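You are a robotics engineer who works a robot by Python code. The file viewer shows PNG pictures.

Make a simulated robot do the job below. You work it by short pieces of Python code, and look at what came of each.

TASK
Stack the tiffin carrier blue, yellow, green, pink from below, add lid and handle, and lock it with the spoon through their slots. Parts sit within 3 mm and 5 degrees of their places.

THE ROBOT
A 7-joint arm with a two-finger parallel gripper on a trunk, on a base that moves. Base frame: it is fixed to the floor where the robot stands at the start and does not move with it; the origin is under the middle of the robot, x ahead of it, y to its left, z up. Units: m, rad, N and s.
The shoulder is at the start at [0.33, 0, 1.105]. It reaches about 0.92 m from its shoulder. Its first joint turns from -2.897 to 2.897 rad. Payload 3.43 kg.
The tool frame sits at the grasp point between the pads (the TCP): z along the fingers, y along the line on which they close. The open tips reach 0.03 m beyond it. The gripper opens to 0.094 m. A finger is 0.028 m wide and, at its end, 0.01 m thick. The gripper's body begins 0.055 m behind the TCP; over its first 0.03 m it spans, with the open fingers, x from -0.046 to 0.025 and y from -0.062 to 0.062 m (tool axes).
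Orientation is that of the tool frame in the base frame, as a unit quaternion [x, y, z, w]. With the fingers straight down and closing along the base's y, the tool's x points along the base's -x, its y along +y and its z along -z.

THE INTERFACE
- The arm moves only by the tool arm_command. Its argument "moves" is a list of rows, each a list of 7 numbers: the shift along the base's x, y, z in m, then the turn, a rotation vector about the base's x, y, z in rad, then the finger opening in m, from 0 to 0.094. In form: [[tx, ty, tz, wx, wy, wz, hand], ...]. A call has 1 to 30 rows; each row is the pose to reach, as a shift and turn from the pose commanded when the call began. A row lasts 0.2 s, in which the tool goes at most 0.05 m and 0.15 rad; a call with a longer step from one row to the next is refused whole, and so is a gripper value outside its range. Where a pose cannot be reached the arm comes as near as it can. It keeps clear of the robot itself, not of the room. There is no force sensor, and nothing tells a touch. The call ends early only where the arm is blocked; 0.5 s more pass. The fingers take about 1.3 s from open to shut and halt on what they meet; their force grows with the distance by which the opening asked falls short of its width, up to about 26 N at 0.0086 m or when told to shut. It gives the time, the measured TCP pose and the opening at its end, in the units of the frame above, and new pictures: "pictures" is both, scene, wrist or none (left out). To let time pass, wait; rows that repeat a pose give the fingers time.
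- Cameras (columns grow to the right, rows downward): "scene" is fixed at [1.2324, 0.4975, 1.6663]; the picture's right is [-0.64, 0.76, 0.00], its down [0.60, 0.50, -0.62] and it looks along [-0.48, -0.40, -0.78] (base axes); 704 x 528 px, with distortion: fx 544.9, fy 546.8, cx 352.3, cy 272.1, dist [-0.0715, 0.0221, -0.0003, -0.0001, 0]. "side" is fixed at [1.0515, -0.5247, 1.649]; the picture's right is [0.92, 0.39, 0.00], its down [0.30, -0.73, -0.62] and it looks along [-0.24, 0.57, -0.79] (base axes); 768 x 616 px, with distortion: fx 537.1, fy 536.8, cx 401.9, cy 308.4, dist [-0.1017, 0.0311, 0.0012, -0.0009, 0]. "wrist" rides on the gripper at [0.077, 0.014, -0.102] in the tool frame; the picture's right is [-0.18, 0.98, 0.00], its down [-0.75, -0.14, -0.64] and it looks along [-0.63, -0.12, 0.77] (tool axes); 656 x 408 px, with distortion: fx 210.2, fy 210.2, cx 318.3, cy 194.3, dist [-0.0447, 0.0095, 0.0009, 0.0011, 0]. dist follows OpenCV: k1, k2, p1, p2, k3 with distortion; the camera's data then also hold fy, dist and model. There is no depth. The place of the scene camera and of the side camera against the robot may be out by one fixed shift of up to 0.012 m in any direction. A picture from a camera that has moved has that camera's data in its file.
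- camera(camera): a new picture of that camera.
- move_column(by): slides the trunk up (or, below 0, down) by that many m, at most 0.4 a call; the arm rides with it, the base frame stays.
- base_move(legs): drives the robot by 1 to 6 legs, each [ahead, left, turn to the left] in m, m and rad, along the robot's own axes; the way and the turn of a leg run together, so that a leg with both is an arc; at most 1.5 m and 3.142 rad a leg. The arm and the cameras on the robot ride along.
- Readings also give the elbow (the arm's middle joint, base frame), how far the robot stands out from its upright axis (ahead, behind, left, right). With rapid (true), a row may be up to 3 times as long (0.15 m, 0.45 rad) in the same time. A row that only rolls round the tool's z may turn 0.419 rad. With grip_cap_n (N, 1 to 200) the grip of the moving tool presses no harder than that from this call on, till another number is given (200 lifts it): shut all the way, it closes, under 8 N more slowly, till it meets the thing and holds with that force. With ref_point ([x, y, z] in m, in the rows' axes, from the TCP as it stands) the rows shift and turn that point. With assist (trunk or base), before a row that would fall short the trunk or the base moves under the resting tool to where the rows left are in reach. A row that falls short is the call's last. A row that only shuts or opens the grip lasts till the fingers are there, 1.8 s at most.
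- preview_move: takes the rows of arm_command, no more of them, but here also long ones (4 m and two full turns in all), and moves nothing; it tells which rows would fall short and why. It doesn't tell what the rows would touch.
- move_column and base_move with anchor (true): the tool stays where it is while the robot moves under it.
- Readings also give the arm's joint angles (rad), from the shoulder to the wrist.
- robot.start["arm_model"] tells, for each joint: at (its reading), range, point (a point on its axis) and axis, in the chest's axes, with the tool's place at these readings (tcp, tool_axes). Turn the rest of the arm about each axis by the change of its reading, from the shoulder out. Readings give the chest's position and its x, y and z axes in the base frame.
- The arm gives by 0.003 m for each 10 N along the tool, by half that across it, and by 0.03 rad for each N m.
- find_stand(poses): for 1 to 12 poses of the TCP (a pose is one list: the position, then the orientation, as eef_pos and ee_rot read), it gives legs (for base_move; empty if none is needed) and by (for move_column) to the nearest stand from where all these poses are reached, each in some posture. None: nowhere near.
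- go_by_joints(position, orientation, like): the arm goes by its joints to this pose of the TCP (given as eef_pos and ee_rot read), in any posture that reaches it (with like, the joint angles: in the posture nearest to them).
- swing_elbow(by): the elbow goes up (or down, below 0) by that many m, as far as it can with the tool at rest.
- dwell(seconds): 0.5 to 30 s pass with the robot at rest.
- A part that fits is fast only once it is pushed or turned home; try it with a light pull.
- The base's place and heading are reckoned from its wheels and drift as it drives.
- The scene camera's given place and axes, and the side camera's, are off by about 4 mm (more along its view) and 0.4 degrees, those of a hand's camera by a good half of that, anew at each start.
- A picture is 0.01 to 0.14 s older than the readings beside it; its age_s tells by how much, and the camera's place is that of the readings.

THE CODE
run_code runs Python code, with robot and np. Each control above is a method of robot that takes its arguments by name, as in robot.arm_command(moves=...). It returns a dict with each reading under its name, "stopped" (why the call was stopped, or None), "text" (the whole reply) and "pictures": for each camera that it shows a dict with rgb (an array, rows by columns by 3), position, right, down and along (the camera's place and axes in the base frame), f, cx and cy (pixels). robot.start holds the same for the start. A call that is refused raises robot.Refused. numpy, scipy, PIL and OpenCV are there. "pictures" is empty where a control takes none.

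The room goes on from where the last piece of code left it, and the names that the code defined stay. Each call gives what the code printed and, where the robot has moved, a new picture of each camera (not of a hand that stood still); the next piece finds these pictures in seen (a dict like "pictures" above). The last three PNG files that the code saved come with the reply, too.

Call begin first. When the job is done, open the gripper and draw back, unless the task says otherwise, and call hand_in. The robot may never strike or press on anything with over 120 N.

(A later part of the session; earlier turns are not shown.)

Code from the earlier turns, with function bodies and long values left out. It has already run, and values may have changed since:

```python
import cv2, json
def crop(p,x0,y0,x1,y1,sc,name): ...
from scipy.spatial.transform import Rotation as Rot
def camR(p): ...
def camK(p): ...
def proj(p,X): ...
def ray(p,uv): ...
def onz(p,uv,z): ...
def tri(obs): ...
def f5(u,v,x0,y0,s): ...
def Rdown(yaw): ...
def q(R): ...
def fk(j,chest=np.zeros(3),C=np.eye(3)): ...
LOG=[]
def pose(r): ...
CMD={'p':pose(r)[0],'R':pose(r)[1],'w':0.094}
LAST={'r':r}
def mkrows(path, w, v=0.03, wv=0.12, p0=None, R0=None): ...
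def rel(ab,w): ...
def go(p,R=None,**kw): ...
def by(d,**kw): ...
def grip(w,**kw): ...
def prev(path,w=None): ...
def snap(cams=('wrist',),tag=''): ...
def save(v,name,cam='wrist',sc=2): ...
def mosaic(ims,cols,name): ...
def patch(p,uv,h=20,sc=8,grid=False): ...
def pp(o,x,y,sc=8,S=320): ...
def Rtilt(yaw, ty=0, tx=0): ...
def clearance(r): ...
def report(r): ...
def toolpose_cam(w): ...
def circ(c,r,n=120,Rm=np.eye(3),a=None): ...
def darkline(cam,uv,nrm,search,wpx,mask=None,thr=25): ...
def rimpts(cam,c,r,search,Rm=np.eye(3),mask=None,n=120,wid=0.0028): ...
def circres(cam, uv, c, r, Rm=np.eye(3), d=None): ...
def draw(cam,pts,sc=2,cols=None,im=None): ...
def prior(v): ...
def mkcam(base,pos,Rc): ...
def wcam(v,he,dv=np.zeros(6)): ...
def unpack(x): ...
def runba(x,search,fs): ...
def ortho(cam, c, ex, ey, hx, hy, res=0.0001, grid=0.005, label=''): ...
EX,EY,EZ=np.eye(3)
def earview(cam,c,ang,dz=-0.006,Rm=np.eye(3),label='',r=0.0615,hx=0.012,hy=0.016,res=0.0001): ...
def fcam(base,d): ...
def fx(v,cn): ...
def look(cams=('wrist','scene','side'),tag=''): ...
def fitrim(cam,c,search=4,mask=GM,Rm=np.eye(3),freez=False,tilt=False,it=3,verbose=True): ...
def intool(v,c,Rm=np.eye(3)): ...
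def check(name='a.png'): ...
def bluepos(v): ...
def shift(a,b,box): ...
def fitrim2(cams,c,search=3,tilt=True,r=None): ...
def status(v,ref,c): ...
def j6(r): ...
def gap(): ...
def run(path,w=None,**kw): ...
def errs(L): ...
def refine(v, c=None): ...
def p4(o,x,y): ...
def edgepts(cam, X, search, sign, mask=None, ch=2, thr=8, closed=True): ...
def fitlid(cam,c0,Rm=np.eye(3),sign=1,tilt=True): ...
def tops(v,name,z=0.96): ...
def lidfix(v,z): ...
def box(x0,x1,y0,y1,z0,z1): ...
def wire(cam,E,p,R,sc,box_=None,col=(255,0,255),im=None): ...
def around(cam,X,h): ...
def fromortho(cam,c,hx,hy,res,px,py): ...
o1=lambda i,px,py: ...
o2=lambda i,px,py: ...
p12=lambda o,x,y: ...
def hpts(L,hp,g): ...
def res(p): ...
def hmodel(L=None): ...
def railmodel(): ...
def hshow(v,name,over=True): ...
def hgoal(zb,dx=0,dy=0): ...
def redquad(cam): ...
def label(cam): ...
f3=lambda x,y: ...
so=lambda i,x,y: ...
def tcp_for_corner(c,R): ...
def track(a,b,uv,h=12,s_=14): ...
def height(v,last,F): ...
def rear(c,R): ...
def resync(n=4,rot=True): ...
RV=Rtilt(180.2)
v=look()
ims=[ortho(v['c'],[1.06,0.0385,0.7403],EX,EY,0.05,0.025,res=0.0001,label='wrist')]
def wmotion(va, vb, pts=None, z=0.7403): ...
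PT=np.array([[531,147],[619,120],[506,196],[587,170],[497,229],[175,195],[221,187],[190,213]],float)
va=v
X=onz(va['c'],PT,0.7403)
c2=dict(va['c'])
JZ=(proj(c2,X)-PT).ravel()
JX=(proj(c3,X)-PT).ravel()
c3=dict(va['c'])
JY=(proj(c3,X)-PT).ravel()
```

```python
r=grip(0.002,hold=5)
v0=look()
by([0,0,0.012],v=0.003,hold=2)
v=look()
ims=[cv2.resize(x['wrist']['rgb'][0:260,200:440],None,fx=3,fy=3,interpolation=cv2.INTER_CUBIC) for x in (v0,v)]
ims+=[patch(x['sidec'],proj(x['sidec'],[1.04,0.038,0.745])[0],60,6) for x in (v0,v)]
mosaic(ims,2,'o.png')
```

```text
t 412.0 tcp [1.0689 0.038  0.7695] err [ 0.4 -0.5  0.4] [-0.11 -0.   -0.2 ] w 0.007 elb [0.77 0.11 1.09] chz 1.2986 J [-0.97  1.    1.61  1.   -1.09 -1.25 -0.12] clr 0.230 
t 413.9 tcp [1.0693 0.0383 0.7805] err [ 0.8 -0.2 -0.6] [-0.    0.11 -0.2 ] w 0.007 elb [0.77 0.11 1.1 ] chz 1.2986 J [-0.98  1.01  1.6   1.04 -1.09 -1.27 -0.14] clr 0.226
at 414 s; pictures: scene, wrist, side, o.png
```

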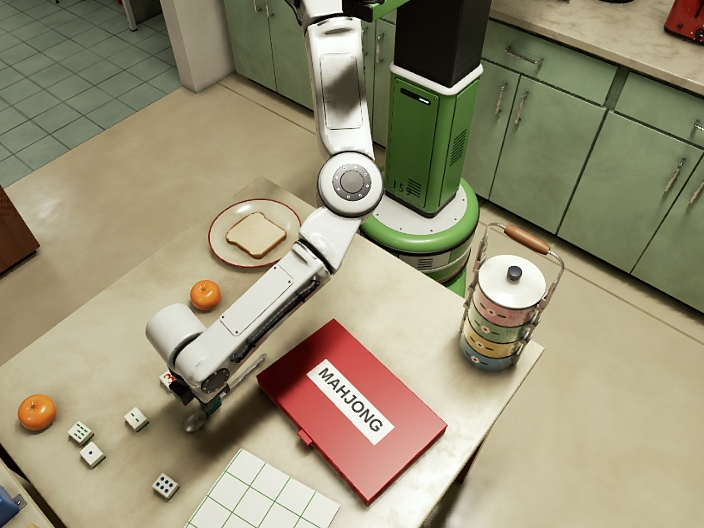

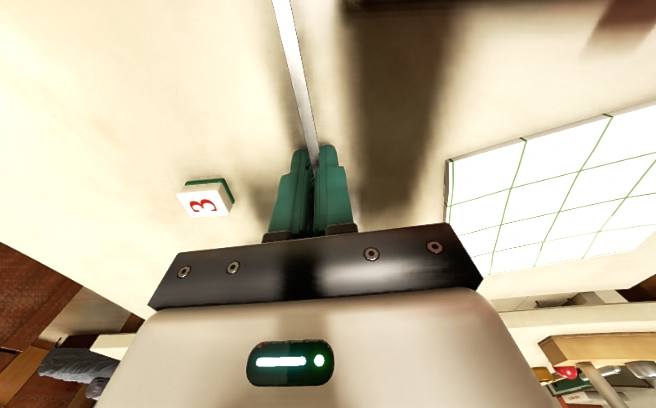

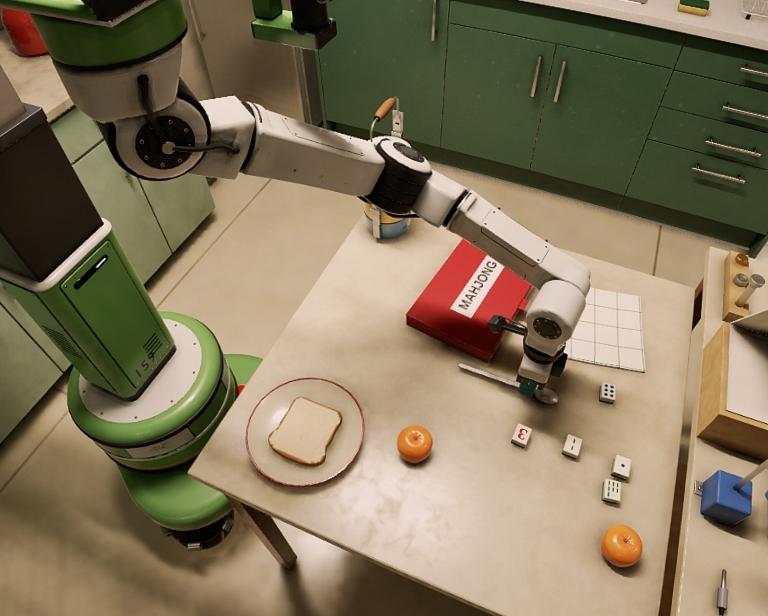

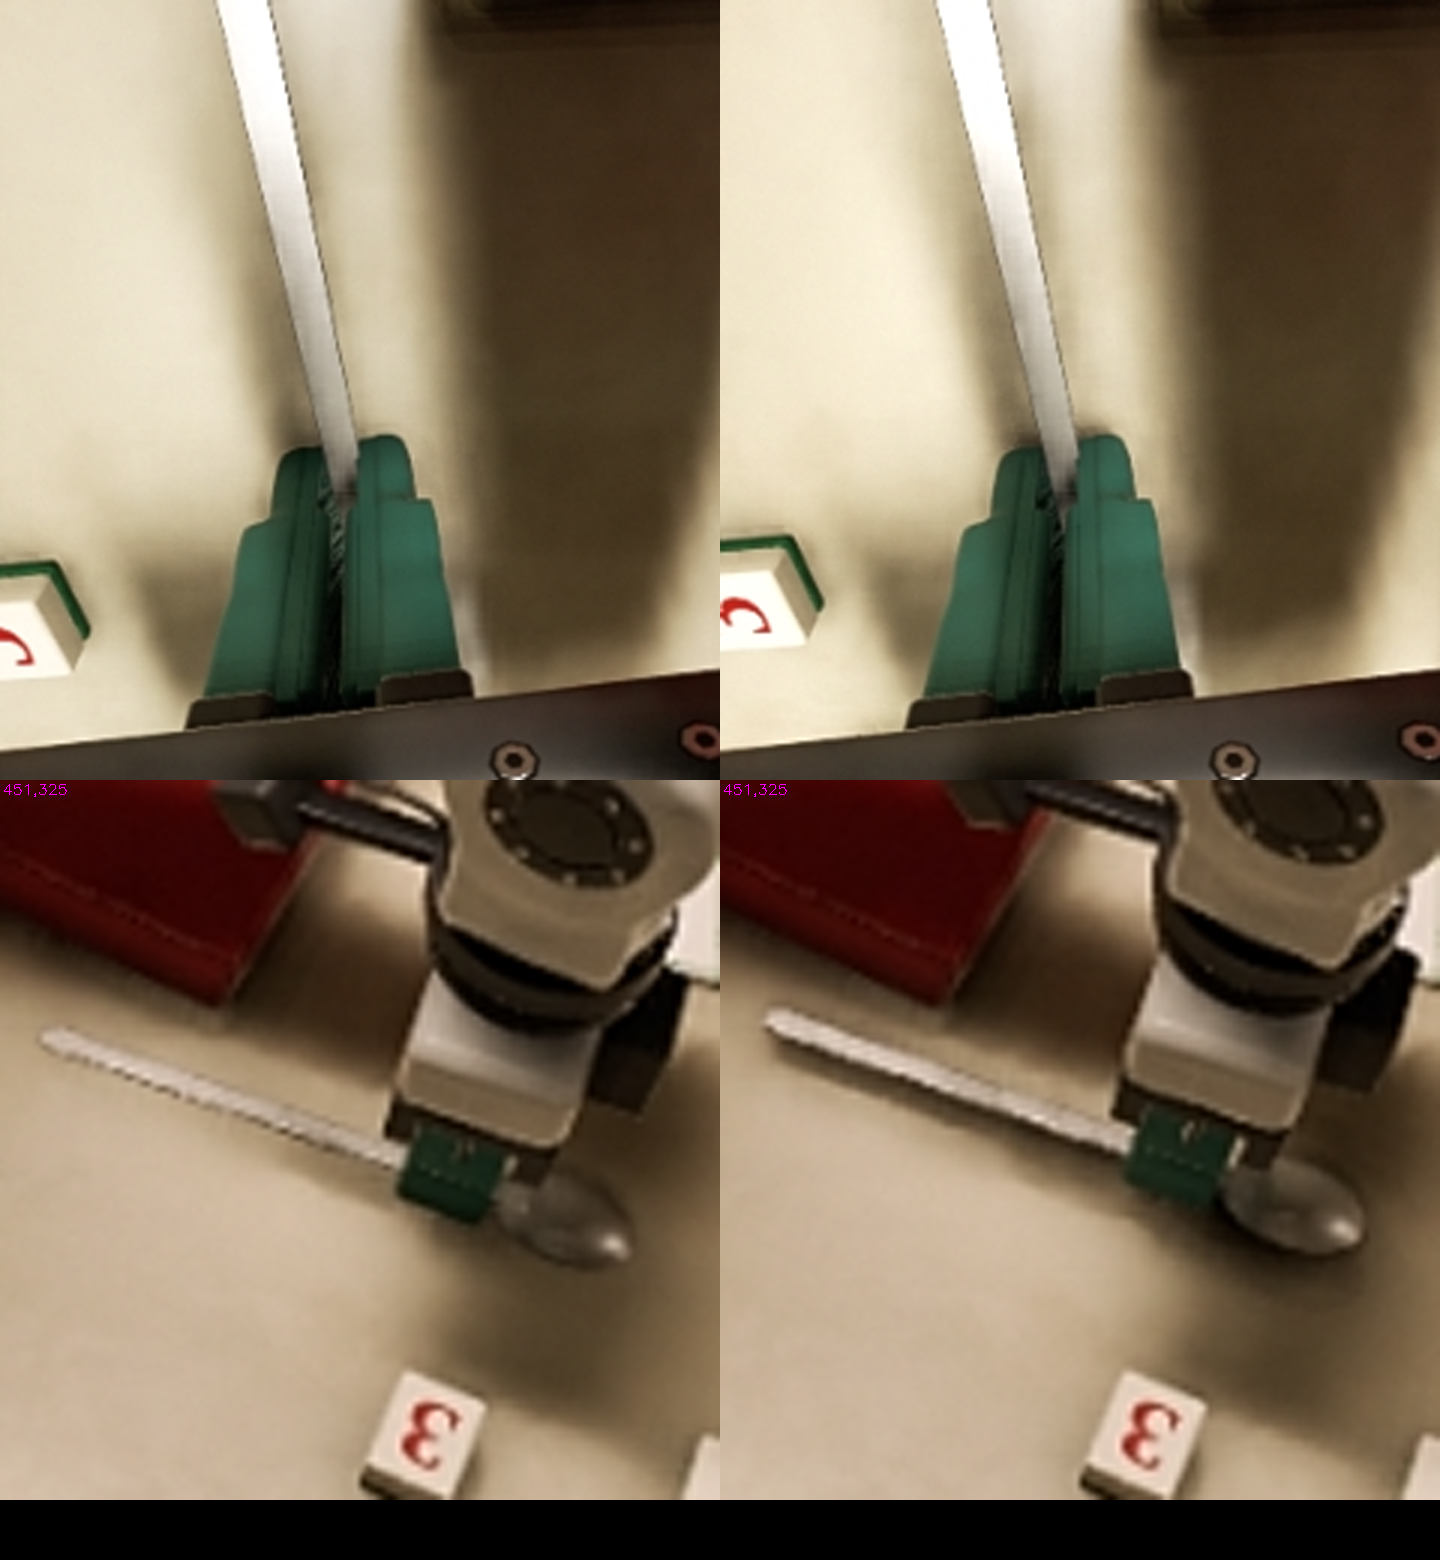

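```python
def P7(p,R): return list(map(float,np.r_[p,Rot.from_matrix(R).as_quat()]))
for th in (35,45,50,55,60):
    R=Rtilt(90,th)
    ps=[P7(rear([0.639,y,0.9865],R),R) for y in (0.115,0.135,0.18,0.22,0.27)]
    print(th,np.round(ps[0][:3],3),robot.find_stand(poses=ps)['text'][:300])
am=robot.start['arm_model']; print(am)
print(LAST['r']['text'])
```

```text
35 [0.639 0.109 1.019] legs: []
by: 0.1
45 [0.639 0.104 1.018] legs: []
by: 0.1
50 [0.639 0.101 1.017] legs: []
by: 0.1
55 [0.639 0.098 1.015] legs: []
by: 0.1
60 [0.639 0.096 1.014] legs: []
by: 0.1
{'at': [-2.01935, 1.58877, 1.17513, 1.64585, -1.62141, -1.96332, 0.35971], 'range': [[-2.86234, 2.86234], [-1.15192, 2.16421], [-2.56563, 2.56563], [0.03491, 2.56563], [-2.86234, 2.86234], [-2.00713, 2.00713], [-3.00197, 3.00197]], 'point': [[-0.0001, -0.0002, 0.1002], [-0.0001, -0.0002, 0.0002], [-0.0484, 0.1001, 0.0023], [-0.1296, 0.3488, 0.0214], [-0.0525, 0.4179, 0.0635], [0.1637, 0.4302, 0.1492], [0.1637, 0.4302, 0.0792]], 'axis': [[0.0001, 0.0002, -1.0], [0.9011, 0.4336, 0.0001], [-0.4336, 0.9009, 0.018], [0.3402, 0.1822, -0.9225], [0.8646, 0.3252, 0.3831], [0.3521, -0.936, -0.0001], [0.0005, 0.0003, -1.0]], 'slides': [False, False, False, False, False, False, False], 'tcp': [0.1638, 0.4302, -0.0558], 'tool_axes': [[-1.0, -0.0001, -0.0005], [-0.0001, 1.0, 0.0003], [0.0005, 0.0003, -1.0]]}
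clock: 413.9
eef_pos: [1.0693, 0.0383, 0.7805]
ee_rot: [0.0, 1.0, 0.0, -0.001]
width: 0.007
joint angles: [-0.983, 1.011, 1.604, 1.037, -1.089, -1.274, -0.138]
elbow: [0.7693, 0.109, 1.1013]
joints allow a turn about the tool's z of: [3.142, -3.142]
trunk travel left (down, up): [-0.493, 0.117]
robot x, y, heading: [0.232, -0.1253, 0.004]
stands out: [0.888, 0.45, 0.322, 0.326]
chest position: [0.5618, -0.1288, 1.2986]
chest axes: [[1.0, 0.0011, -0.0002], [-0.0011, 1.0, -0.0001], [0.0002, 0.0001, 1.0]]
at 414 s; pictures: scene, wrist, side
```

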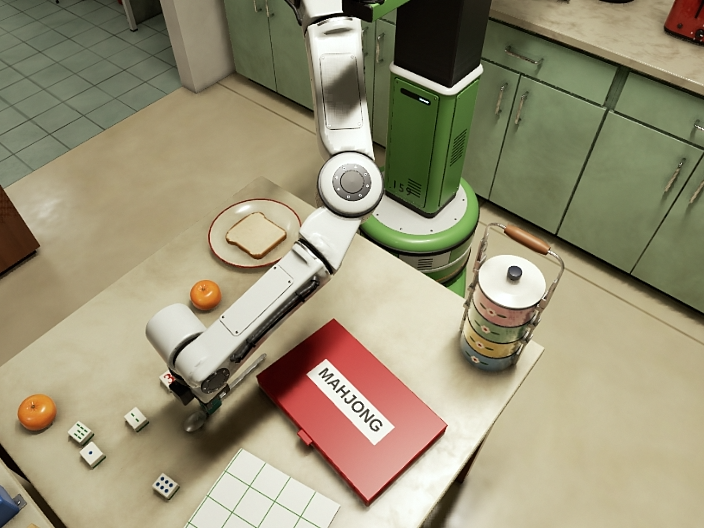

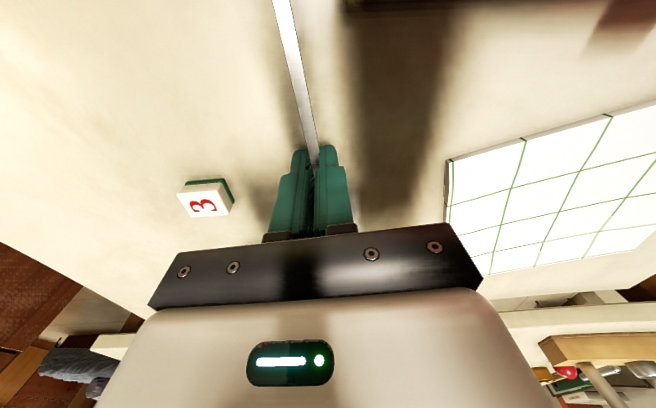

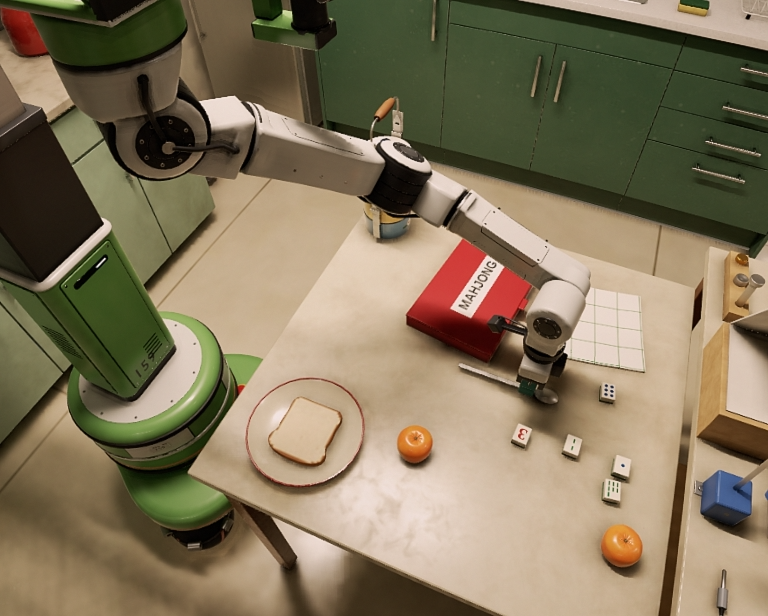

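```python
RA=Rtilt(90)
path=[([1.069,0.03,0.79],RV),([0.80,0.02,0.79],RV),([0.71,0.089,0.79],RA)]
prev(path)
run(path[:2],v=0.015,hold=1)
v=look()
```

```text
every row is in reach
t 418.5 tcp [0.8017 0.0185 0.79  ] err [ 1.7 -1.5  0. ] [ 0.   0.  -0.2] w 0.007 elb [0.54 0.19 1.1 ] chz 1.2966 J [-1.75  1.07  2.14  1.96 -0.87 -1.31 -0.45] clr 0.118
at 419 s; pictures: scene, wrist, side
```

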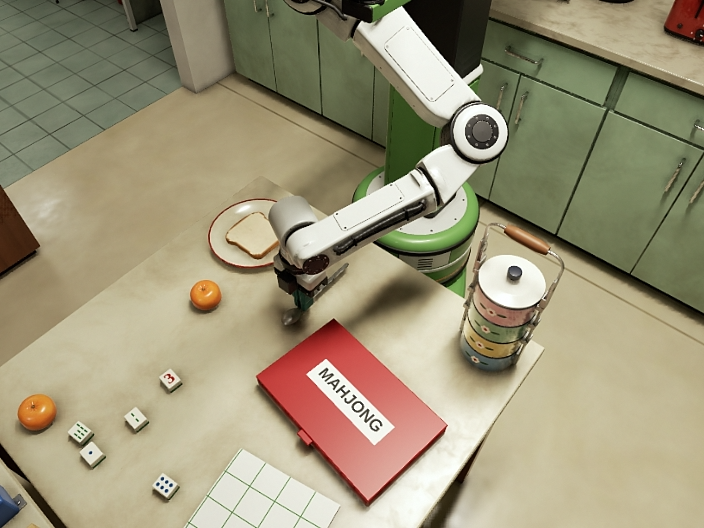

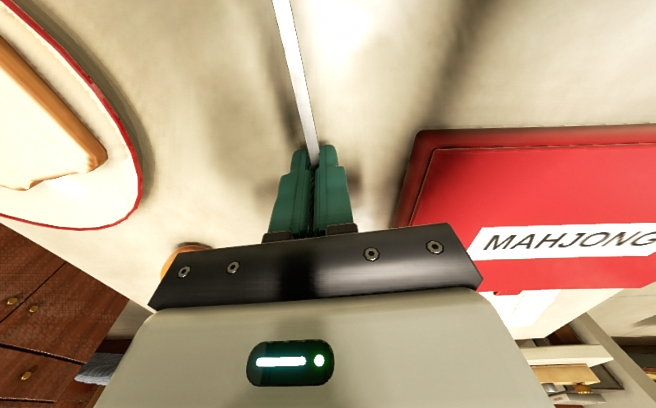

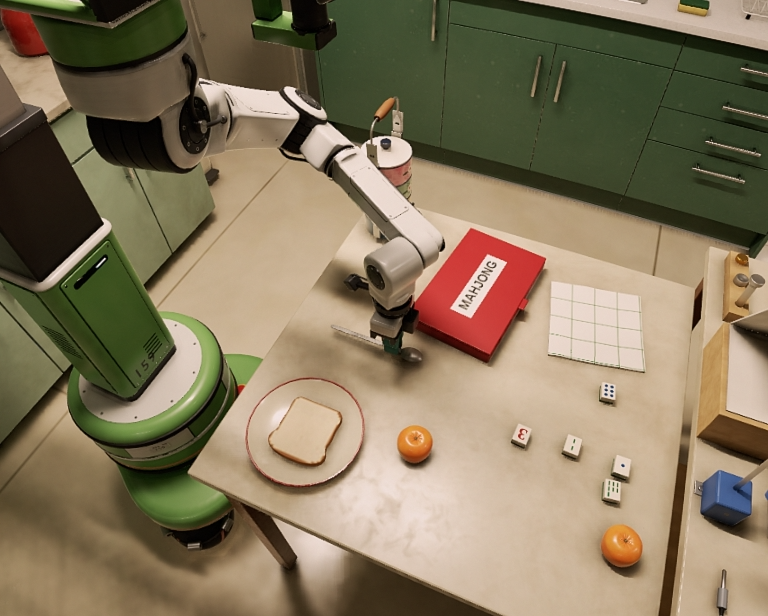

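```python
print(lidfix(v,0.9558))
r=robot.move_column(by=0.10,anchor=True); LAST['r']=r
report(r); print(r['text'])
r=grip(CMD['w'],hold=1)
v=look()
```

```text
lid by fixed cams [0.6394 0.3562 0.9563] [0.221  0.6379] [120, 96] 0.11258316141730723
[0.6394 0.3562 0.9563 0.0039 0.0111]
t 420.6 tcp [0.8012 0.0201 0.7898] err [ 1.2  0.1 -0.2] [-0.    0.11 -0.2 ] w 0.007 elb [0.55 0.16 1.16] chz 1.395 J [-1.72  0.95  2.24  1.68 -0.79 -1.13 -0.37] clr 0.144 
clock: 420.6
eef_pos: [0.8012, 0.0201, 0.7898]
ee_rot: [0.0, 1.0, 0.0, -0.001]
width: 0.007
joint angles: [-1.717, 0.946, 2.236, 1.682, -0.789, -1.127, -0.374]
elbow: [0.5486, 0.16, 1.1615]
trunk travel left (down, up): [-0.593, 0.017]
robot x, y, heading: [0.232, -0.1253, 0.004]
stands out: [0.645, 0.45, 0.369, 0.326]
chest position: [0.5632, -0.1298, 1.395]
chest axes: [[1.0, 0.001, -0.0001], [-0.001, 1.0, -0.0001], [0.0001, 0.0001, 1.0]]
t 421.0 tcp [0.8013 0.0201 0.79  ] err [1.3 0.1 0. ] [-0.    0.11 -0.2 ] w 0.007 elb [0.55 0.16 1.16] chz 1.395 J [-1.72  0.95  2.23  1.68 -0.79 -1.13 -0.37] clr 0.144
at 421 s; pictures: scene, wrist, side
```

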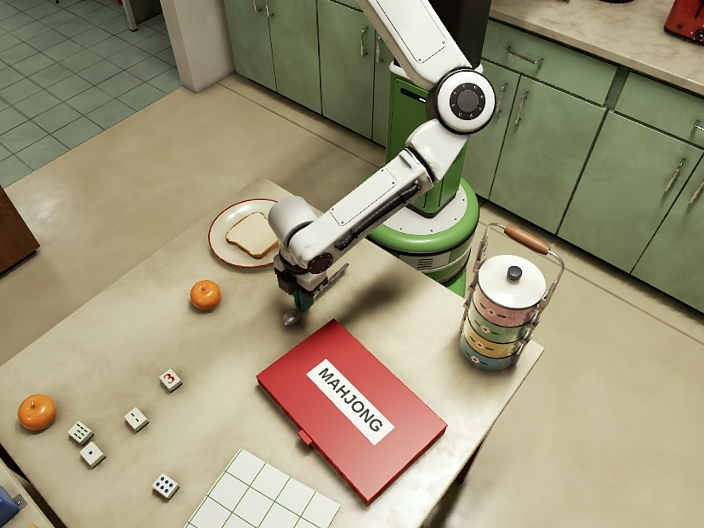

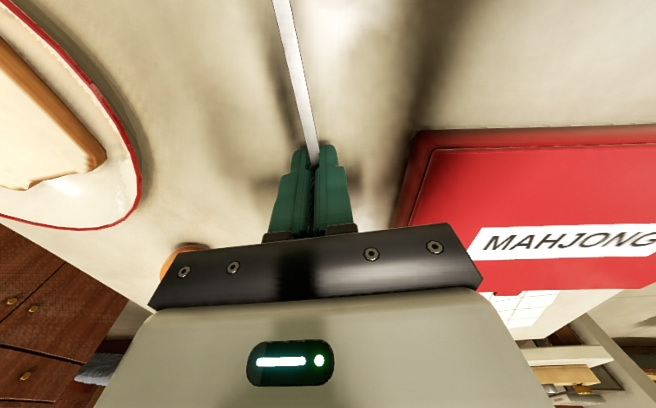

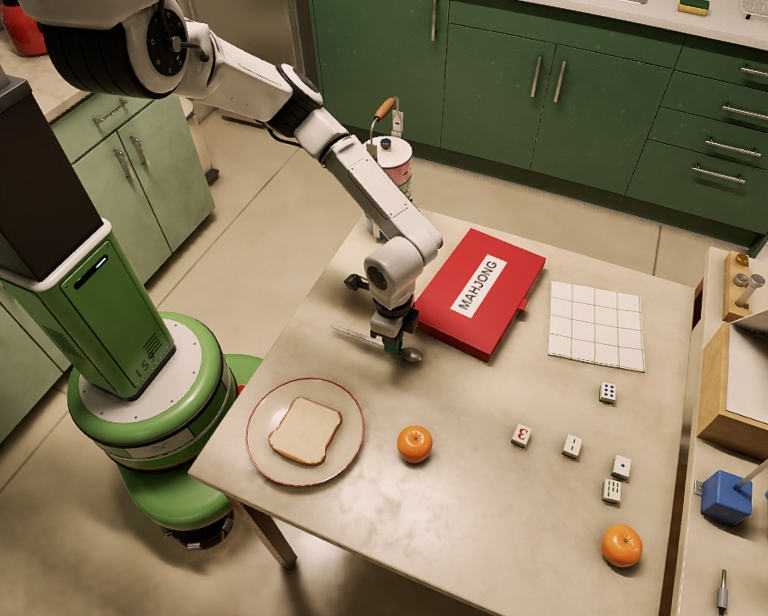

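```python
for p,yaw in (([0.77,0.03,0.79],150),([0.74,0.045,0.79],120),([0.71,0.065,0.79],90)):
    r=go(p,Rtilt(yaw),v=0.01,wv=0.08,hold=1)
    if clearance(r)<0.12: break
v=look()
```

```text
t 423.4 tcp [0.7703 0.0291 0.7907] err [ 0.3 -0.9  0.7] [0.  0.  0.2] w 0.007 elb [0.56 0.19 1.2 ] chz 1.3951 J [-1.65  1.09  2.37  1.72 -0.83 -0.98  0.  ] clr 0.135 
t 425.8 tcp [0.7403 0.043  0.7902] err [ 0.3 -2.   0.2] [ 0.14 -0.21  0.25] w 0.007 elb [0.55 0.2  1.22] chz 1.3977 J [-1.67  1.16  2.46  1.74 -0.84 -0.89  0.5 ] clr 0.135 
t 427.9 tcp [0.7111 0.0644 0.791 ] err [ 1.1 -0.6  1. ] [-0.08 -0.24  0.32] w 0.007 elb [0.5  0.2  1.22] chz 1.3981 J [-1.81  1.16  2.47  1.75 -0.83 -0.89  1.15] clr 0.141
at 428 s; pictures: scene, wrist, side
```

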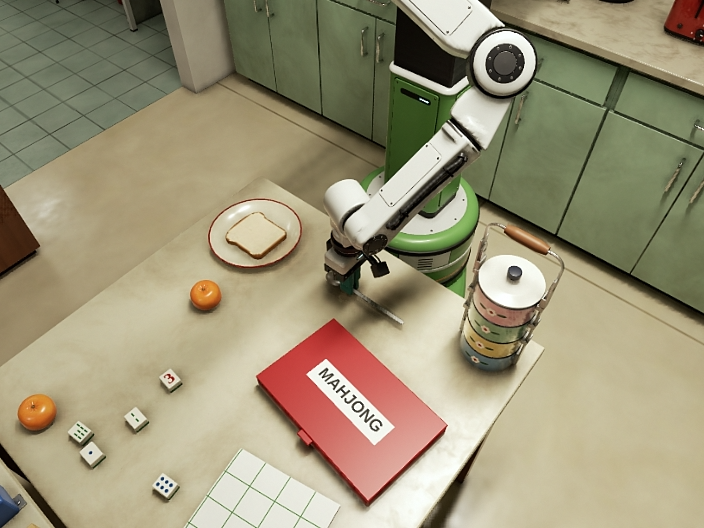

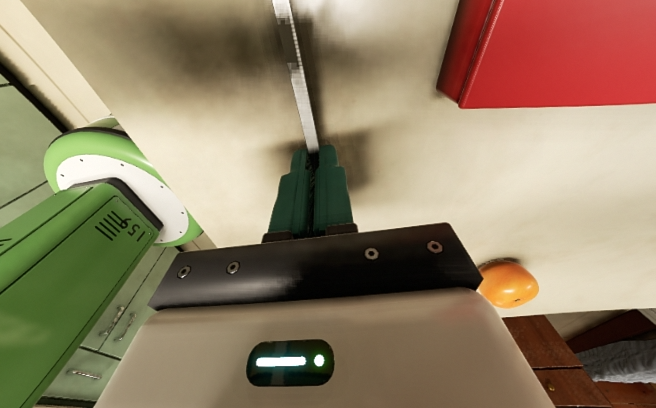

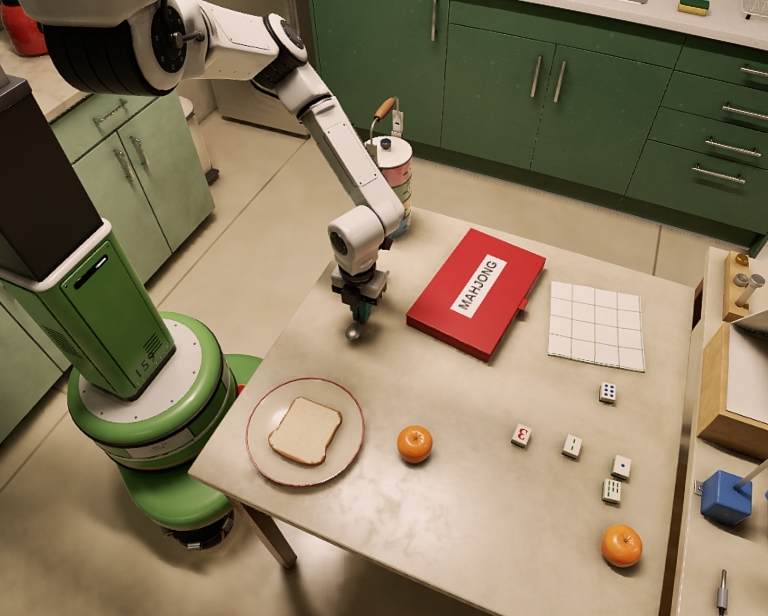

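```python
for th in (45,50,55):
    R=Rtilt(90,th)
    pa=[(rear([0.71,0.05,0.78],R),R),(rear([0.71,0.05,0.7403],R),R)]
    prev(pa)
    pa+=[(rear([0.70,0.08,0.85],R),R),(rear([0.639,0.12,0.9865],R),R),(rear([0.639,0.2,0.9865],R),R),(rear([0.639,0.272,0.9865],R),R)]
    prev(pa)
```

```text
every row is in reach
every row is in reach
every row is in reach
would fall short: row 4 (row 4: joint 4, 6 at its end (1 is at the shoulder); short by 0.021 m and 0.0 rad; another posture of the arm reaches the last pose; with assist the robot looks for a place from which the rows are in reach)
every row is in reach
would fall short: row 3, 4, 5 (row 3: joint 3 at its end (1 is at the shoulder); short by 0.112 m and 0.0 rad; another posture of the arm reaches the last pose; with assist the robot looks for a place from which the rows are in reach)
at 428 s; pictures: scene, wrist, side
```

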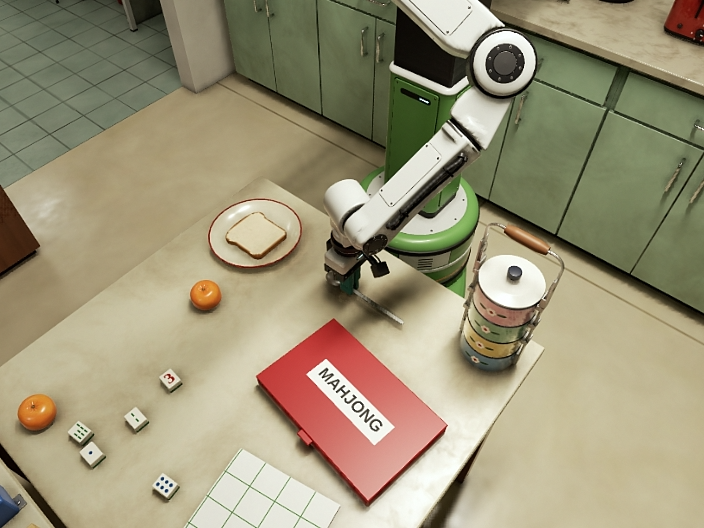

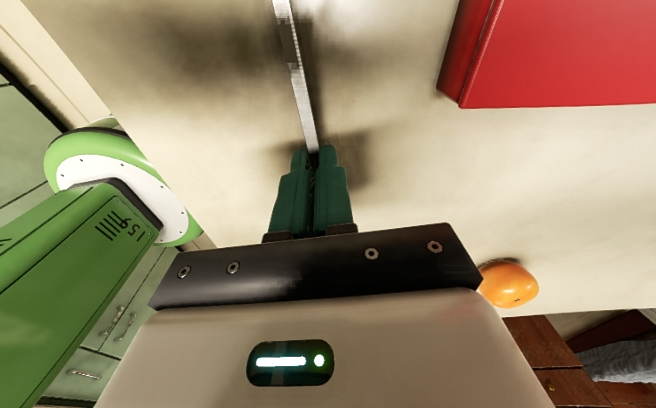

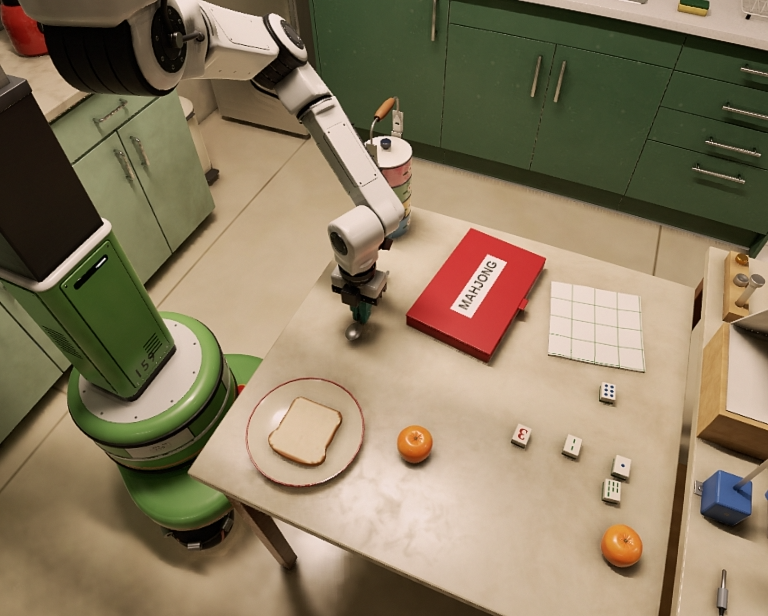

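```python
go([0.71,0.065,0.776],v=0.005,hold=1)
go([0.71,0.065,0.772],v=0.002,hold=1)
go([0.71,0.065,0.7705],v=0.001,hold=2)
r=grip(0.02,hold=3)
by([0,0,0.03],v=0.006,hold=1)
v=look()
ims=[ortho(v[c],[0.71,0.10,0.7425],EY,-EX,0.12,0.025,res=0.0002,grid=0.01,label=c) for c in ('c','sidec','scenec')]
mosaic(ims,1,'o.png')
```

```text
t 429.2 tcp [0.7118 0.0655 0.7759] err [ 1.8  0.5 -0.1] [-0.08 -0.08  0.32] w 0.007 elb [0.51 0.19 1.21] chz 1.398 J [-1.8   1.13  2.48  1.71 -0.83 -0.86  1.16] clr 0.137 
t 430.5 tcp [0.7112 0.0639 0.772 ] err [ 1.2 -1.1  0. ] [-0.08 -0.08  0.32] w 0.007 elb [0.51 0.19 1.21] chz 1.398 J [-1.8   1.13  2.48  1.69 -0.83 -0.86  1.17] clr 0.136 
t 431.4 tcp [0.711  0.0645 0.7703] err [ 1.  -0.5 -0.2] [-0.08 -0.08  0.32] w 0.007 elb [0.51 0.19 1.21] chz 1.398 J [-1.8   1.12  2.48  1.69 -0.82 -0.86  1.17] clr 0.136 
t 432.8 tcp [0.7107 0.0634 0.7697] err [ 0.7 -1.6 -0.8] [-0.08 -0.08  0.32] w 0.0201 elb [0.51 0.19 1.21] chz 1.398 J [-1.8   1.12  2.48  1.69 -0.82 -0.86  1.16] clr 0.136 
t 434.7 tcp [0.7122 0.0653 0.8003] err [ 2.2  0.3 -0.2] [ 0.   -0.16  0.49] w 0.0201 elb [0.51 0.2  1.23] chz 1.398 J [-1.81  1.18  2.46  1.79 -0.84 -0.9   1.13] clr 0.143
at 435 s; pictures: scene, wrist, side, o.png
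```

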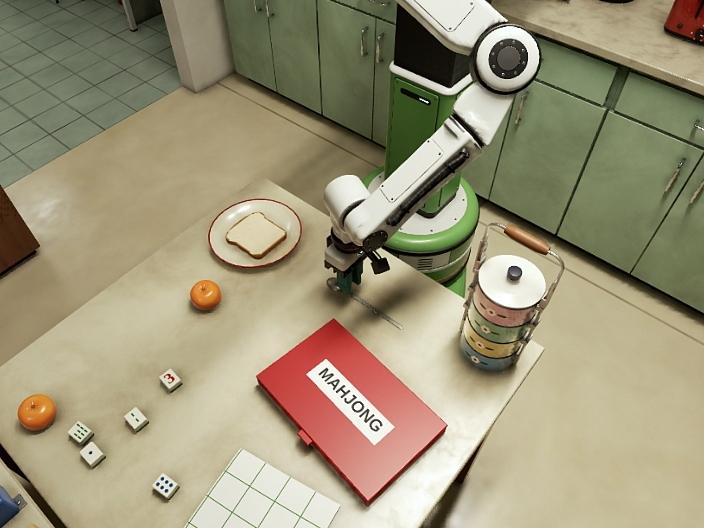

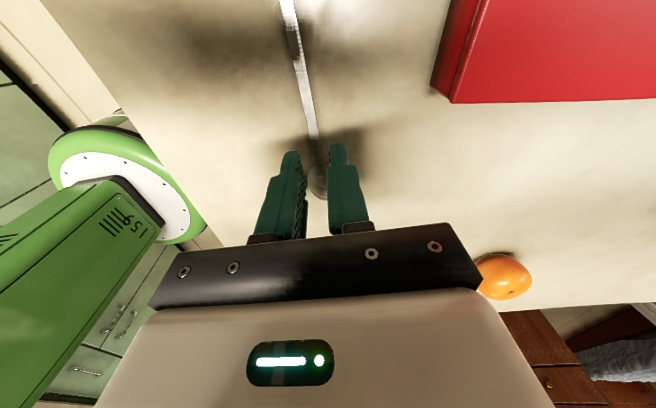

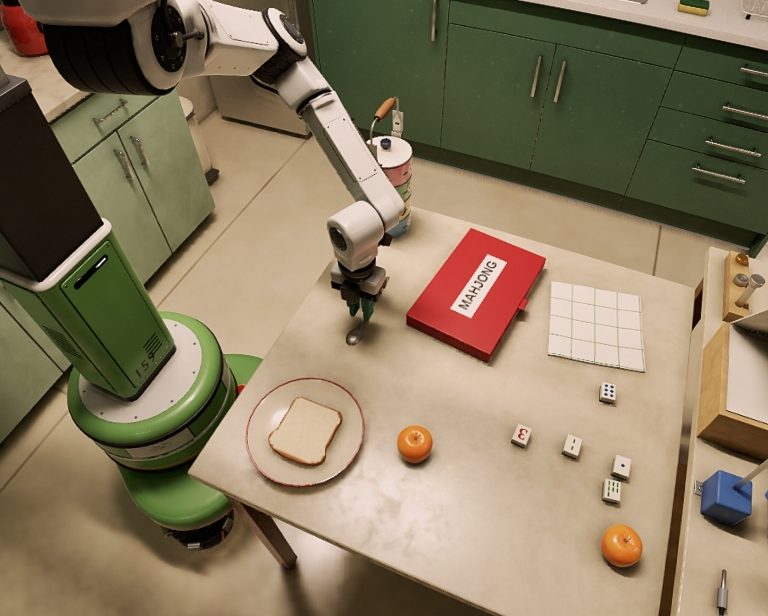

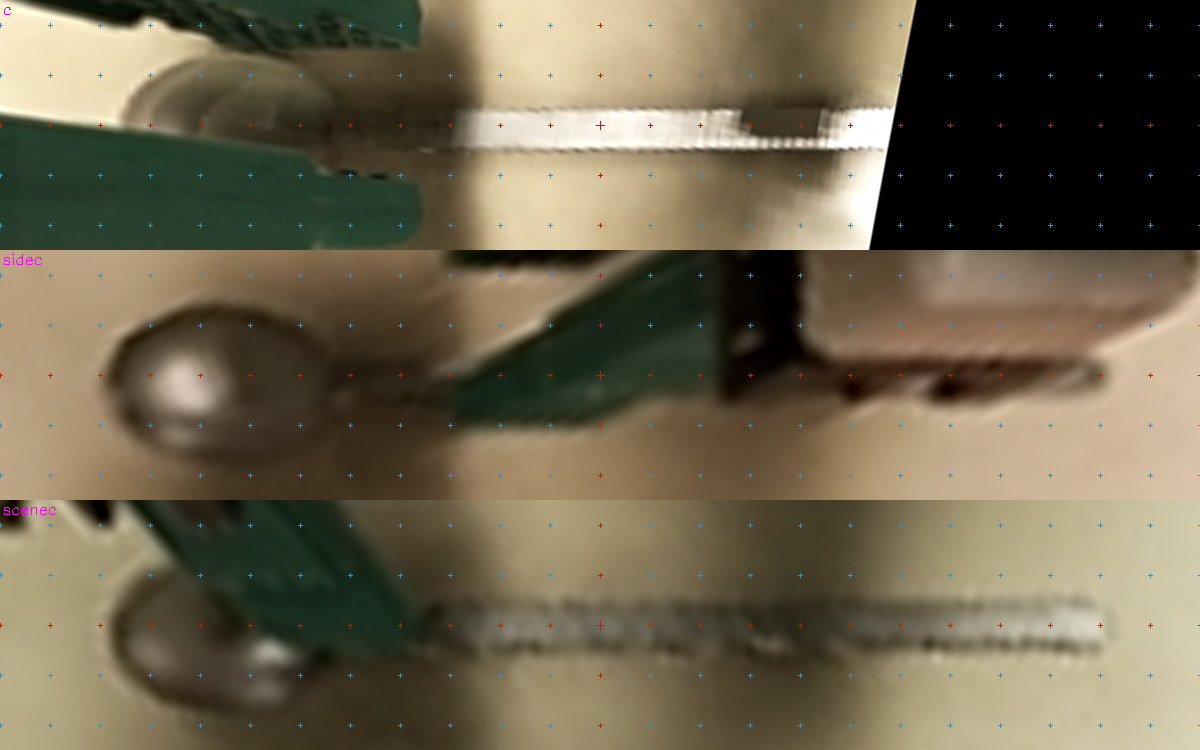

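```python
R45=Rtilt(90,45)
go(rear([0.711,0.05,0.81],Rtilt(90,0)),v=0.015)
go(rear([0.711,0.05,0.81],Rtilt(90,22)),Rtilt(90,22),v=0.015,wv=0.08)
go(rear([0.711,0.05,0.81],R45),R45,v=0.015,wv=0.08,hold=1)
v=look()
for th in (45,47,50,52):
    R=Rtilt(90,th)
    pa=[(rear([0.71,0.05,0.81],R),R),(rear([0.70,0.09,0.88],R),R),(rear([0.67,0.125,0.95],R),R),(rear([0.639,0.128,0.9865],R),R),(rear([0.639,0.2,0.9865],R),R),(rear([0.639,0.272,0.9865],R),R)]
    print(th); prev(pa)
```

```text
t 436.2 tcp [0.7146 0.0638 0.8389] err [ 3.6 -0.2 -1.1] [-0.08 -0.24  0.32] w 0.0201 elb [0.5  0.21 1.25] chz 1.3976 J [-1.83  1.25  2.43  1.9  -0.86 -0.96  1.11] clr 0.156 
t 438.1 tcp [0.7123 0.0511 0.843 ] err [ 1.3 -0.6 -0.1] [ 0.17 -0.19  0.13] w 0.0201 elb [0.53 0.19 1.21] chz 1.3976 J [-1.76  1.11  2.45  2.07 -0.38 -1.43  0.76] clr 0.170 
t 440.2 tcp [0.7113 0.0376 0.8423] err [ 0.3 -1.1  1.2] [-0.1  -0.18  0.01] w 0.0201 elb [0.57 0.15 1.16] chz 1.398 J [-1.61  0.94  2.52  2.02 -0.07 -1.88  0.61] clr 0.184 
45
every row is in reach
47
every row is in reach
50
every row is in reach
52
would fall short: row 4 (row 4: joint 3, 6 at its end (1 is at the shoulder); short by 0.025 m and 0.0 rad; another posture of the arm reaches the last pose; with assist the robot looks for a place from which the rows are in reach)
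at 440 s; pictures: scene, wrist, side
```

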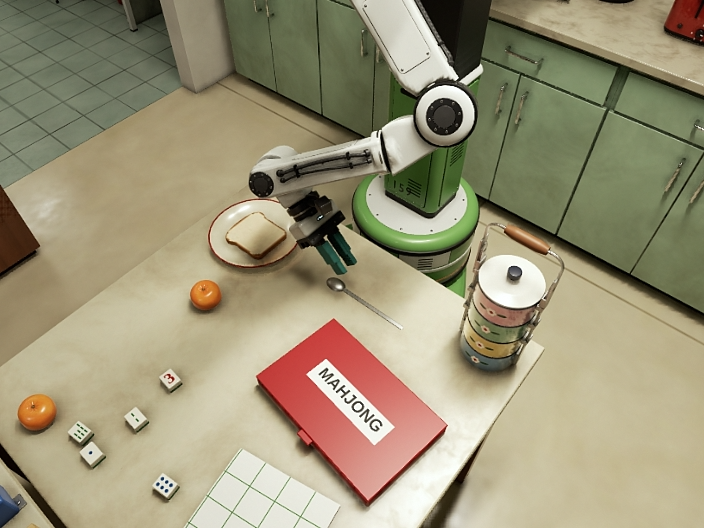

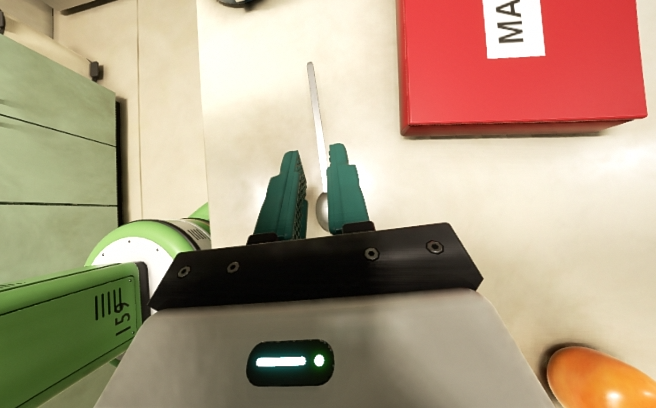

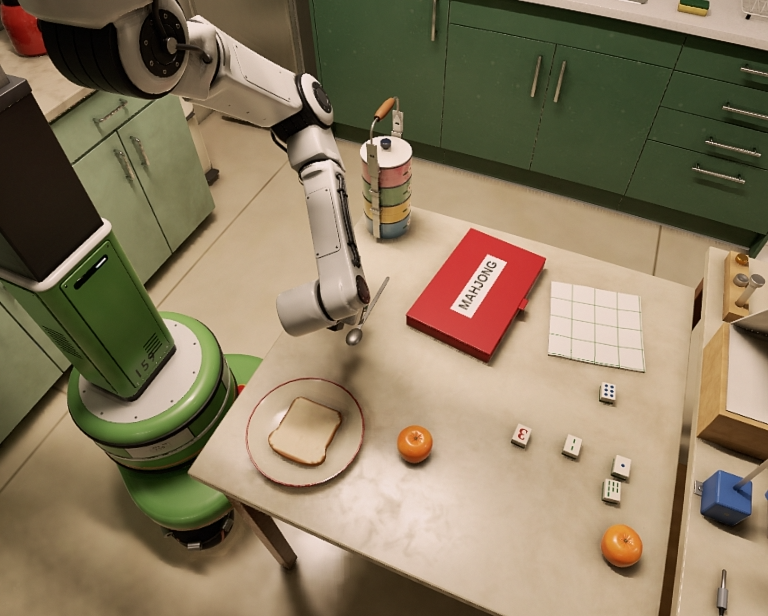

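```python
TH=48; RT=Rtilt(90,TH)
for c in ([0.70,0.09,0.88],[0.67,0.125,0.95],[0.639,0.13,0.9865]):
    r=go(rear(c,RT),RT,v=0.012,wv=0.08,hold=1)
v=look(); vd0=v
```

```text
t 442.3 tcp [0.7007 0.0767 0.9099] err [ 0.7 -0.4 -0.6] [ 0.09 -0.26 -0.21] w 0.0201 elb [0.56 0.19 1.2 ] chz 1.3983 J [-1.64  1.1   2.5   2.22 -0.12 -1.97  0.63] clr 0.186 
t 444.4 tcp [0.6721 0.1121 0.9811] err [2.1 0.  0.6] [ 0.09 -0.26 -0.21] w 0.0201 elb [0.52 0.22 1.27] chz 1.3973 J [-1.74  1.3   2.46  2.42 -0.2  -1.96  0.64] clr 0.214 
t 446.3 tcp [0.6385 0.1163 1.0181] err [-0.5 -0.8  1.1] [ 0.16 -0.19 -0.17] w 0.0201 elb [0.5  0.23 1.31] chz 1.3973 J [-1.8   1.41  2.49  2.56 -0.21 -1.96  0.61] clr 0.246
at 446 s; pictures: scene, wrist, side
```

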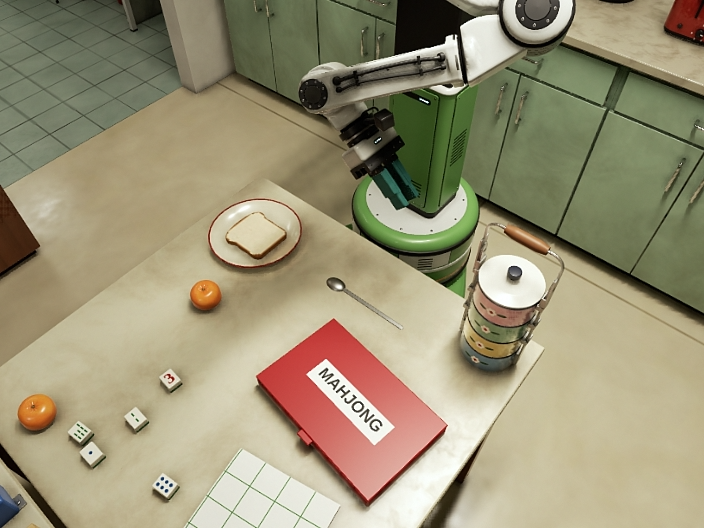

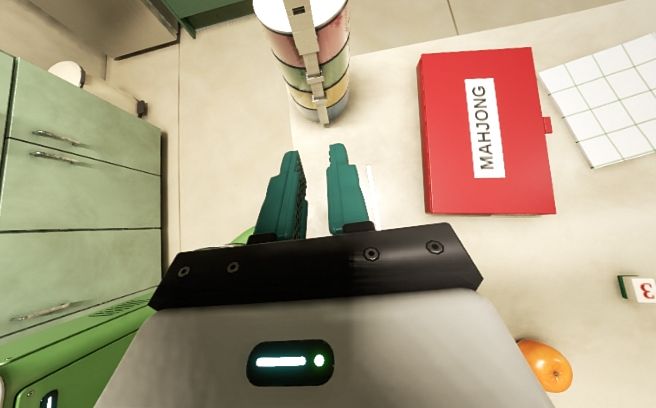

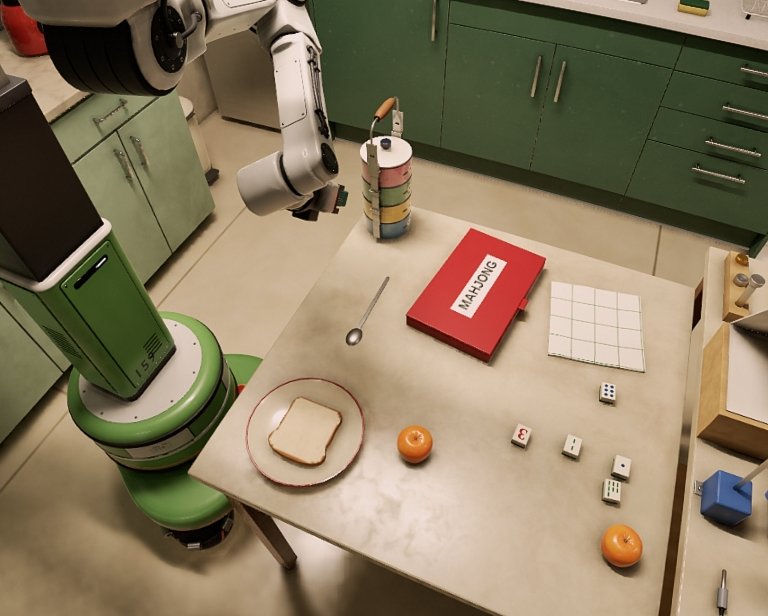

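```python
r=robot.move_column(by=0.013,anchor=True); LAST['r']=r; report(r)
r=grip(0.008,hold=1)
vd0=look()
go(rear([0.639,0.19,0.9865],RT),v=0.01,hold=1); vd1=look()
go(rear([0.639,0.25,0.9865],RT),v=0.01,hold=1); vd2=look()
SA=np.array([0.6393,0.2894,0.9873]); SB=np.array([0.6387,0.4172,0.98775])
ims=[]
for x in (vd0,vd1,vd2):
    ims.append(ortho(x['c'],SA,EX,EZ,0.02,0.02,res=0.0001,label='A wrist'))
ims.append(ortho(vd2['c'],SB,EX,EZ,0.02,0.02,res=0.0001,label='B wrist'))
for x in (vd0,vd2):
    ims.append(ortho(x['sidec'],SA,EX,EZ,0.02,0.02,res=0.0001,label='A side'))
    ims.append(ortho(x['sidec'],SB,EX,EZ,0.02,0.02,res=0.0001,label='B side'))
mosaic(ims,4,'o.png')
```

```text
t 447.1 tcp [0.6384 0.1163 1.0178] err [-0.6 -0.8  0.8] [ 0.24 -0.18  0.01] w 0.0201 elb [0.5  0.22 1.31] chz 1.4101 J [-1.81  1.39  2.51  2.52 -0.18 -1.95  0.62] clr 0.249 
t 448.1 tcp [0.6386 0.1164 1.0182] err [-0.4 -0.7  1.2] [ 0.13 -0.22 -0.1 ] w 0.0078 elb [0.5  0.22 1.32] chz 1.41 J [-1.81  1.39  2.51  2.53 -0.18 -1.95  0.62] clr 0.249 
t 450.0 tcp [0.64   0.178  1.0181] err [1.  0.9 1.1] [ 0.24 -0.18  0.01] w 0.0078 elb [0.48 0.23 1.37] chz 1.41 J [-1.85  1.54  2.48  2.44 -0.24 -1.72  0.65] clr 0.256 
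t 452.0 tcp [0.6388 0.2362 1.016 ] err [-0.2 -0.9 -1. ] [ 0.16 -0.26 -0.02] w 0.0078 elb [0.44 0.22 1.38] chz 1.4162 J [-1.99  1.55  2.39  2.31 -0.23 -1.52  0.83] clr 0.228
at 452 s; pictures: scene, wrist, side, o.png
```

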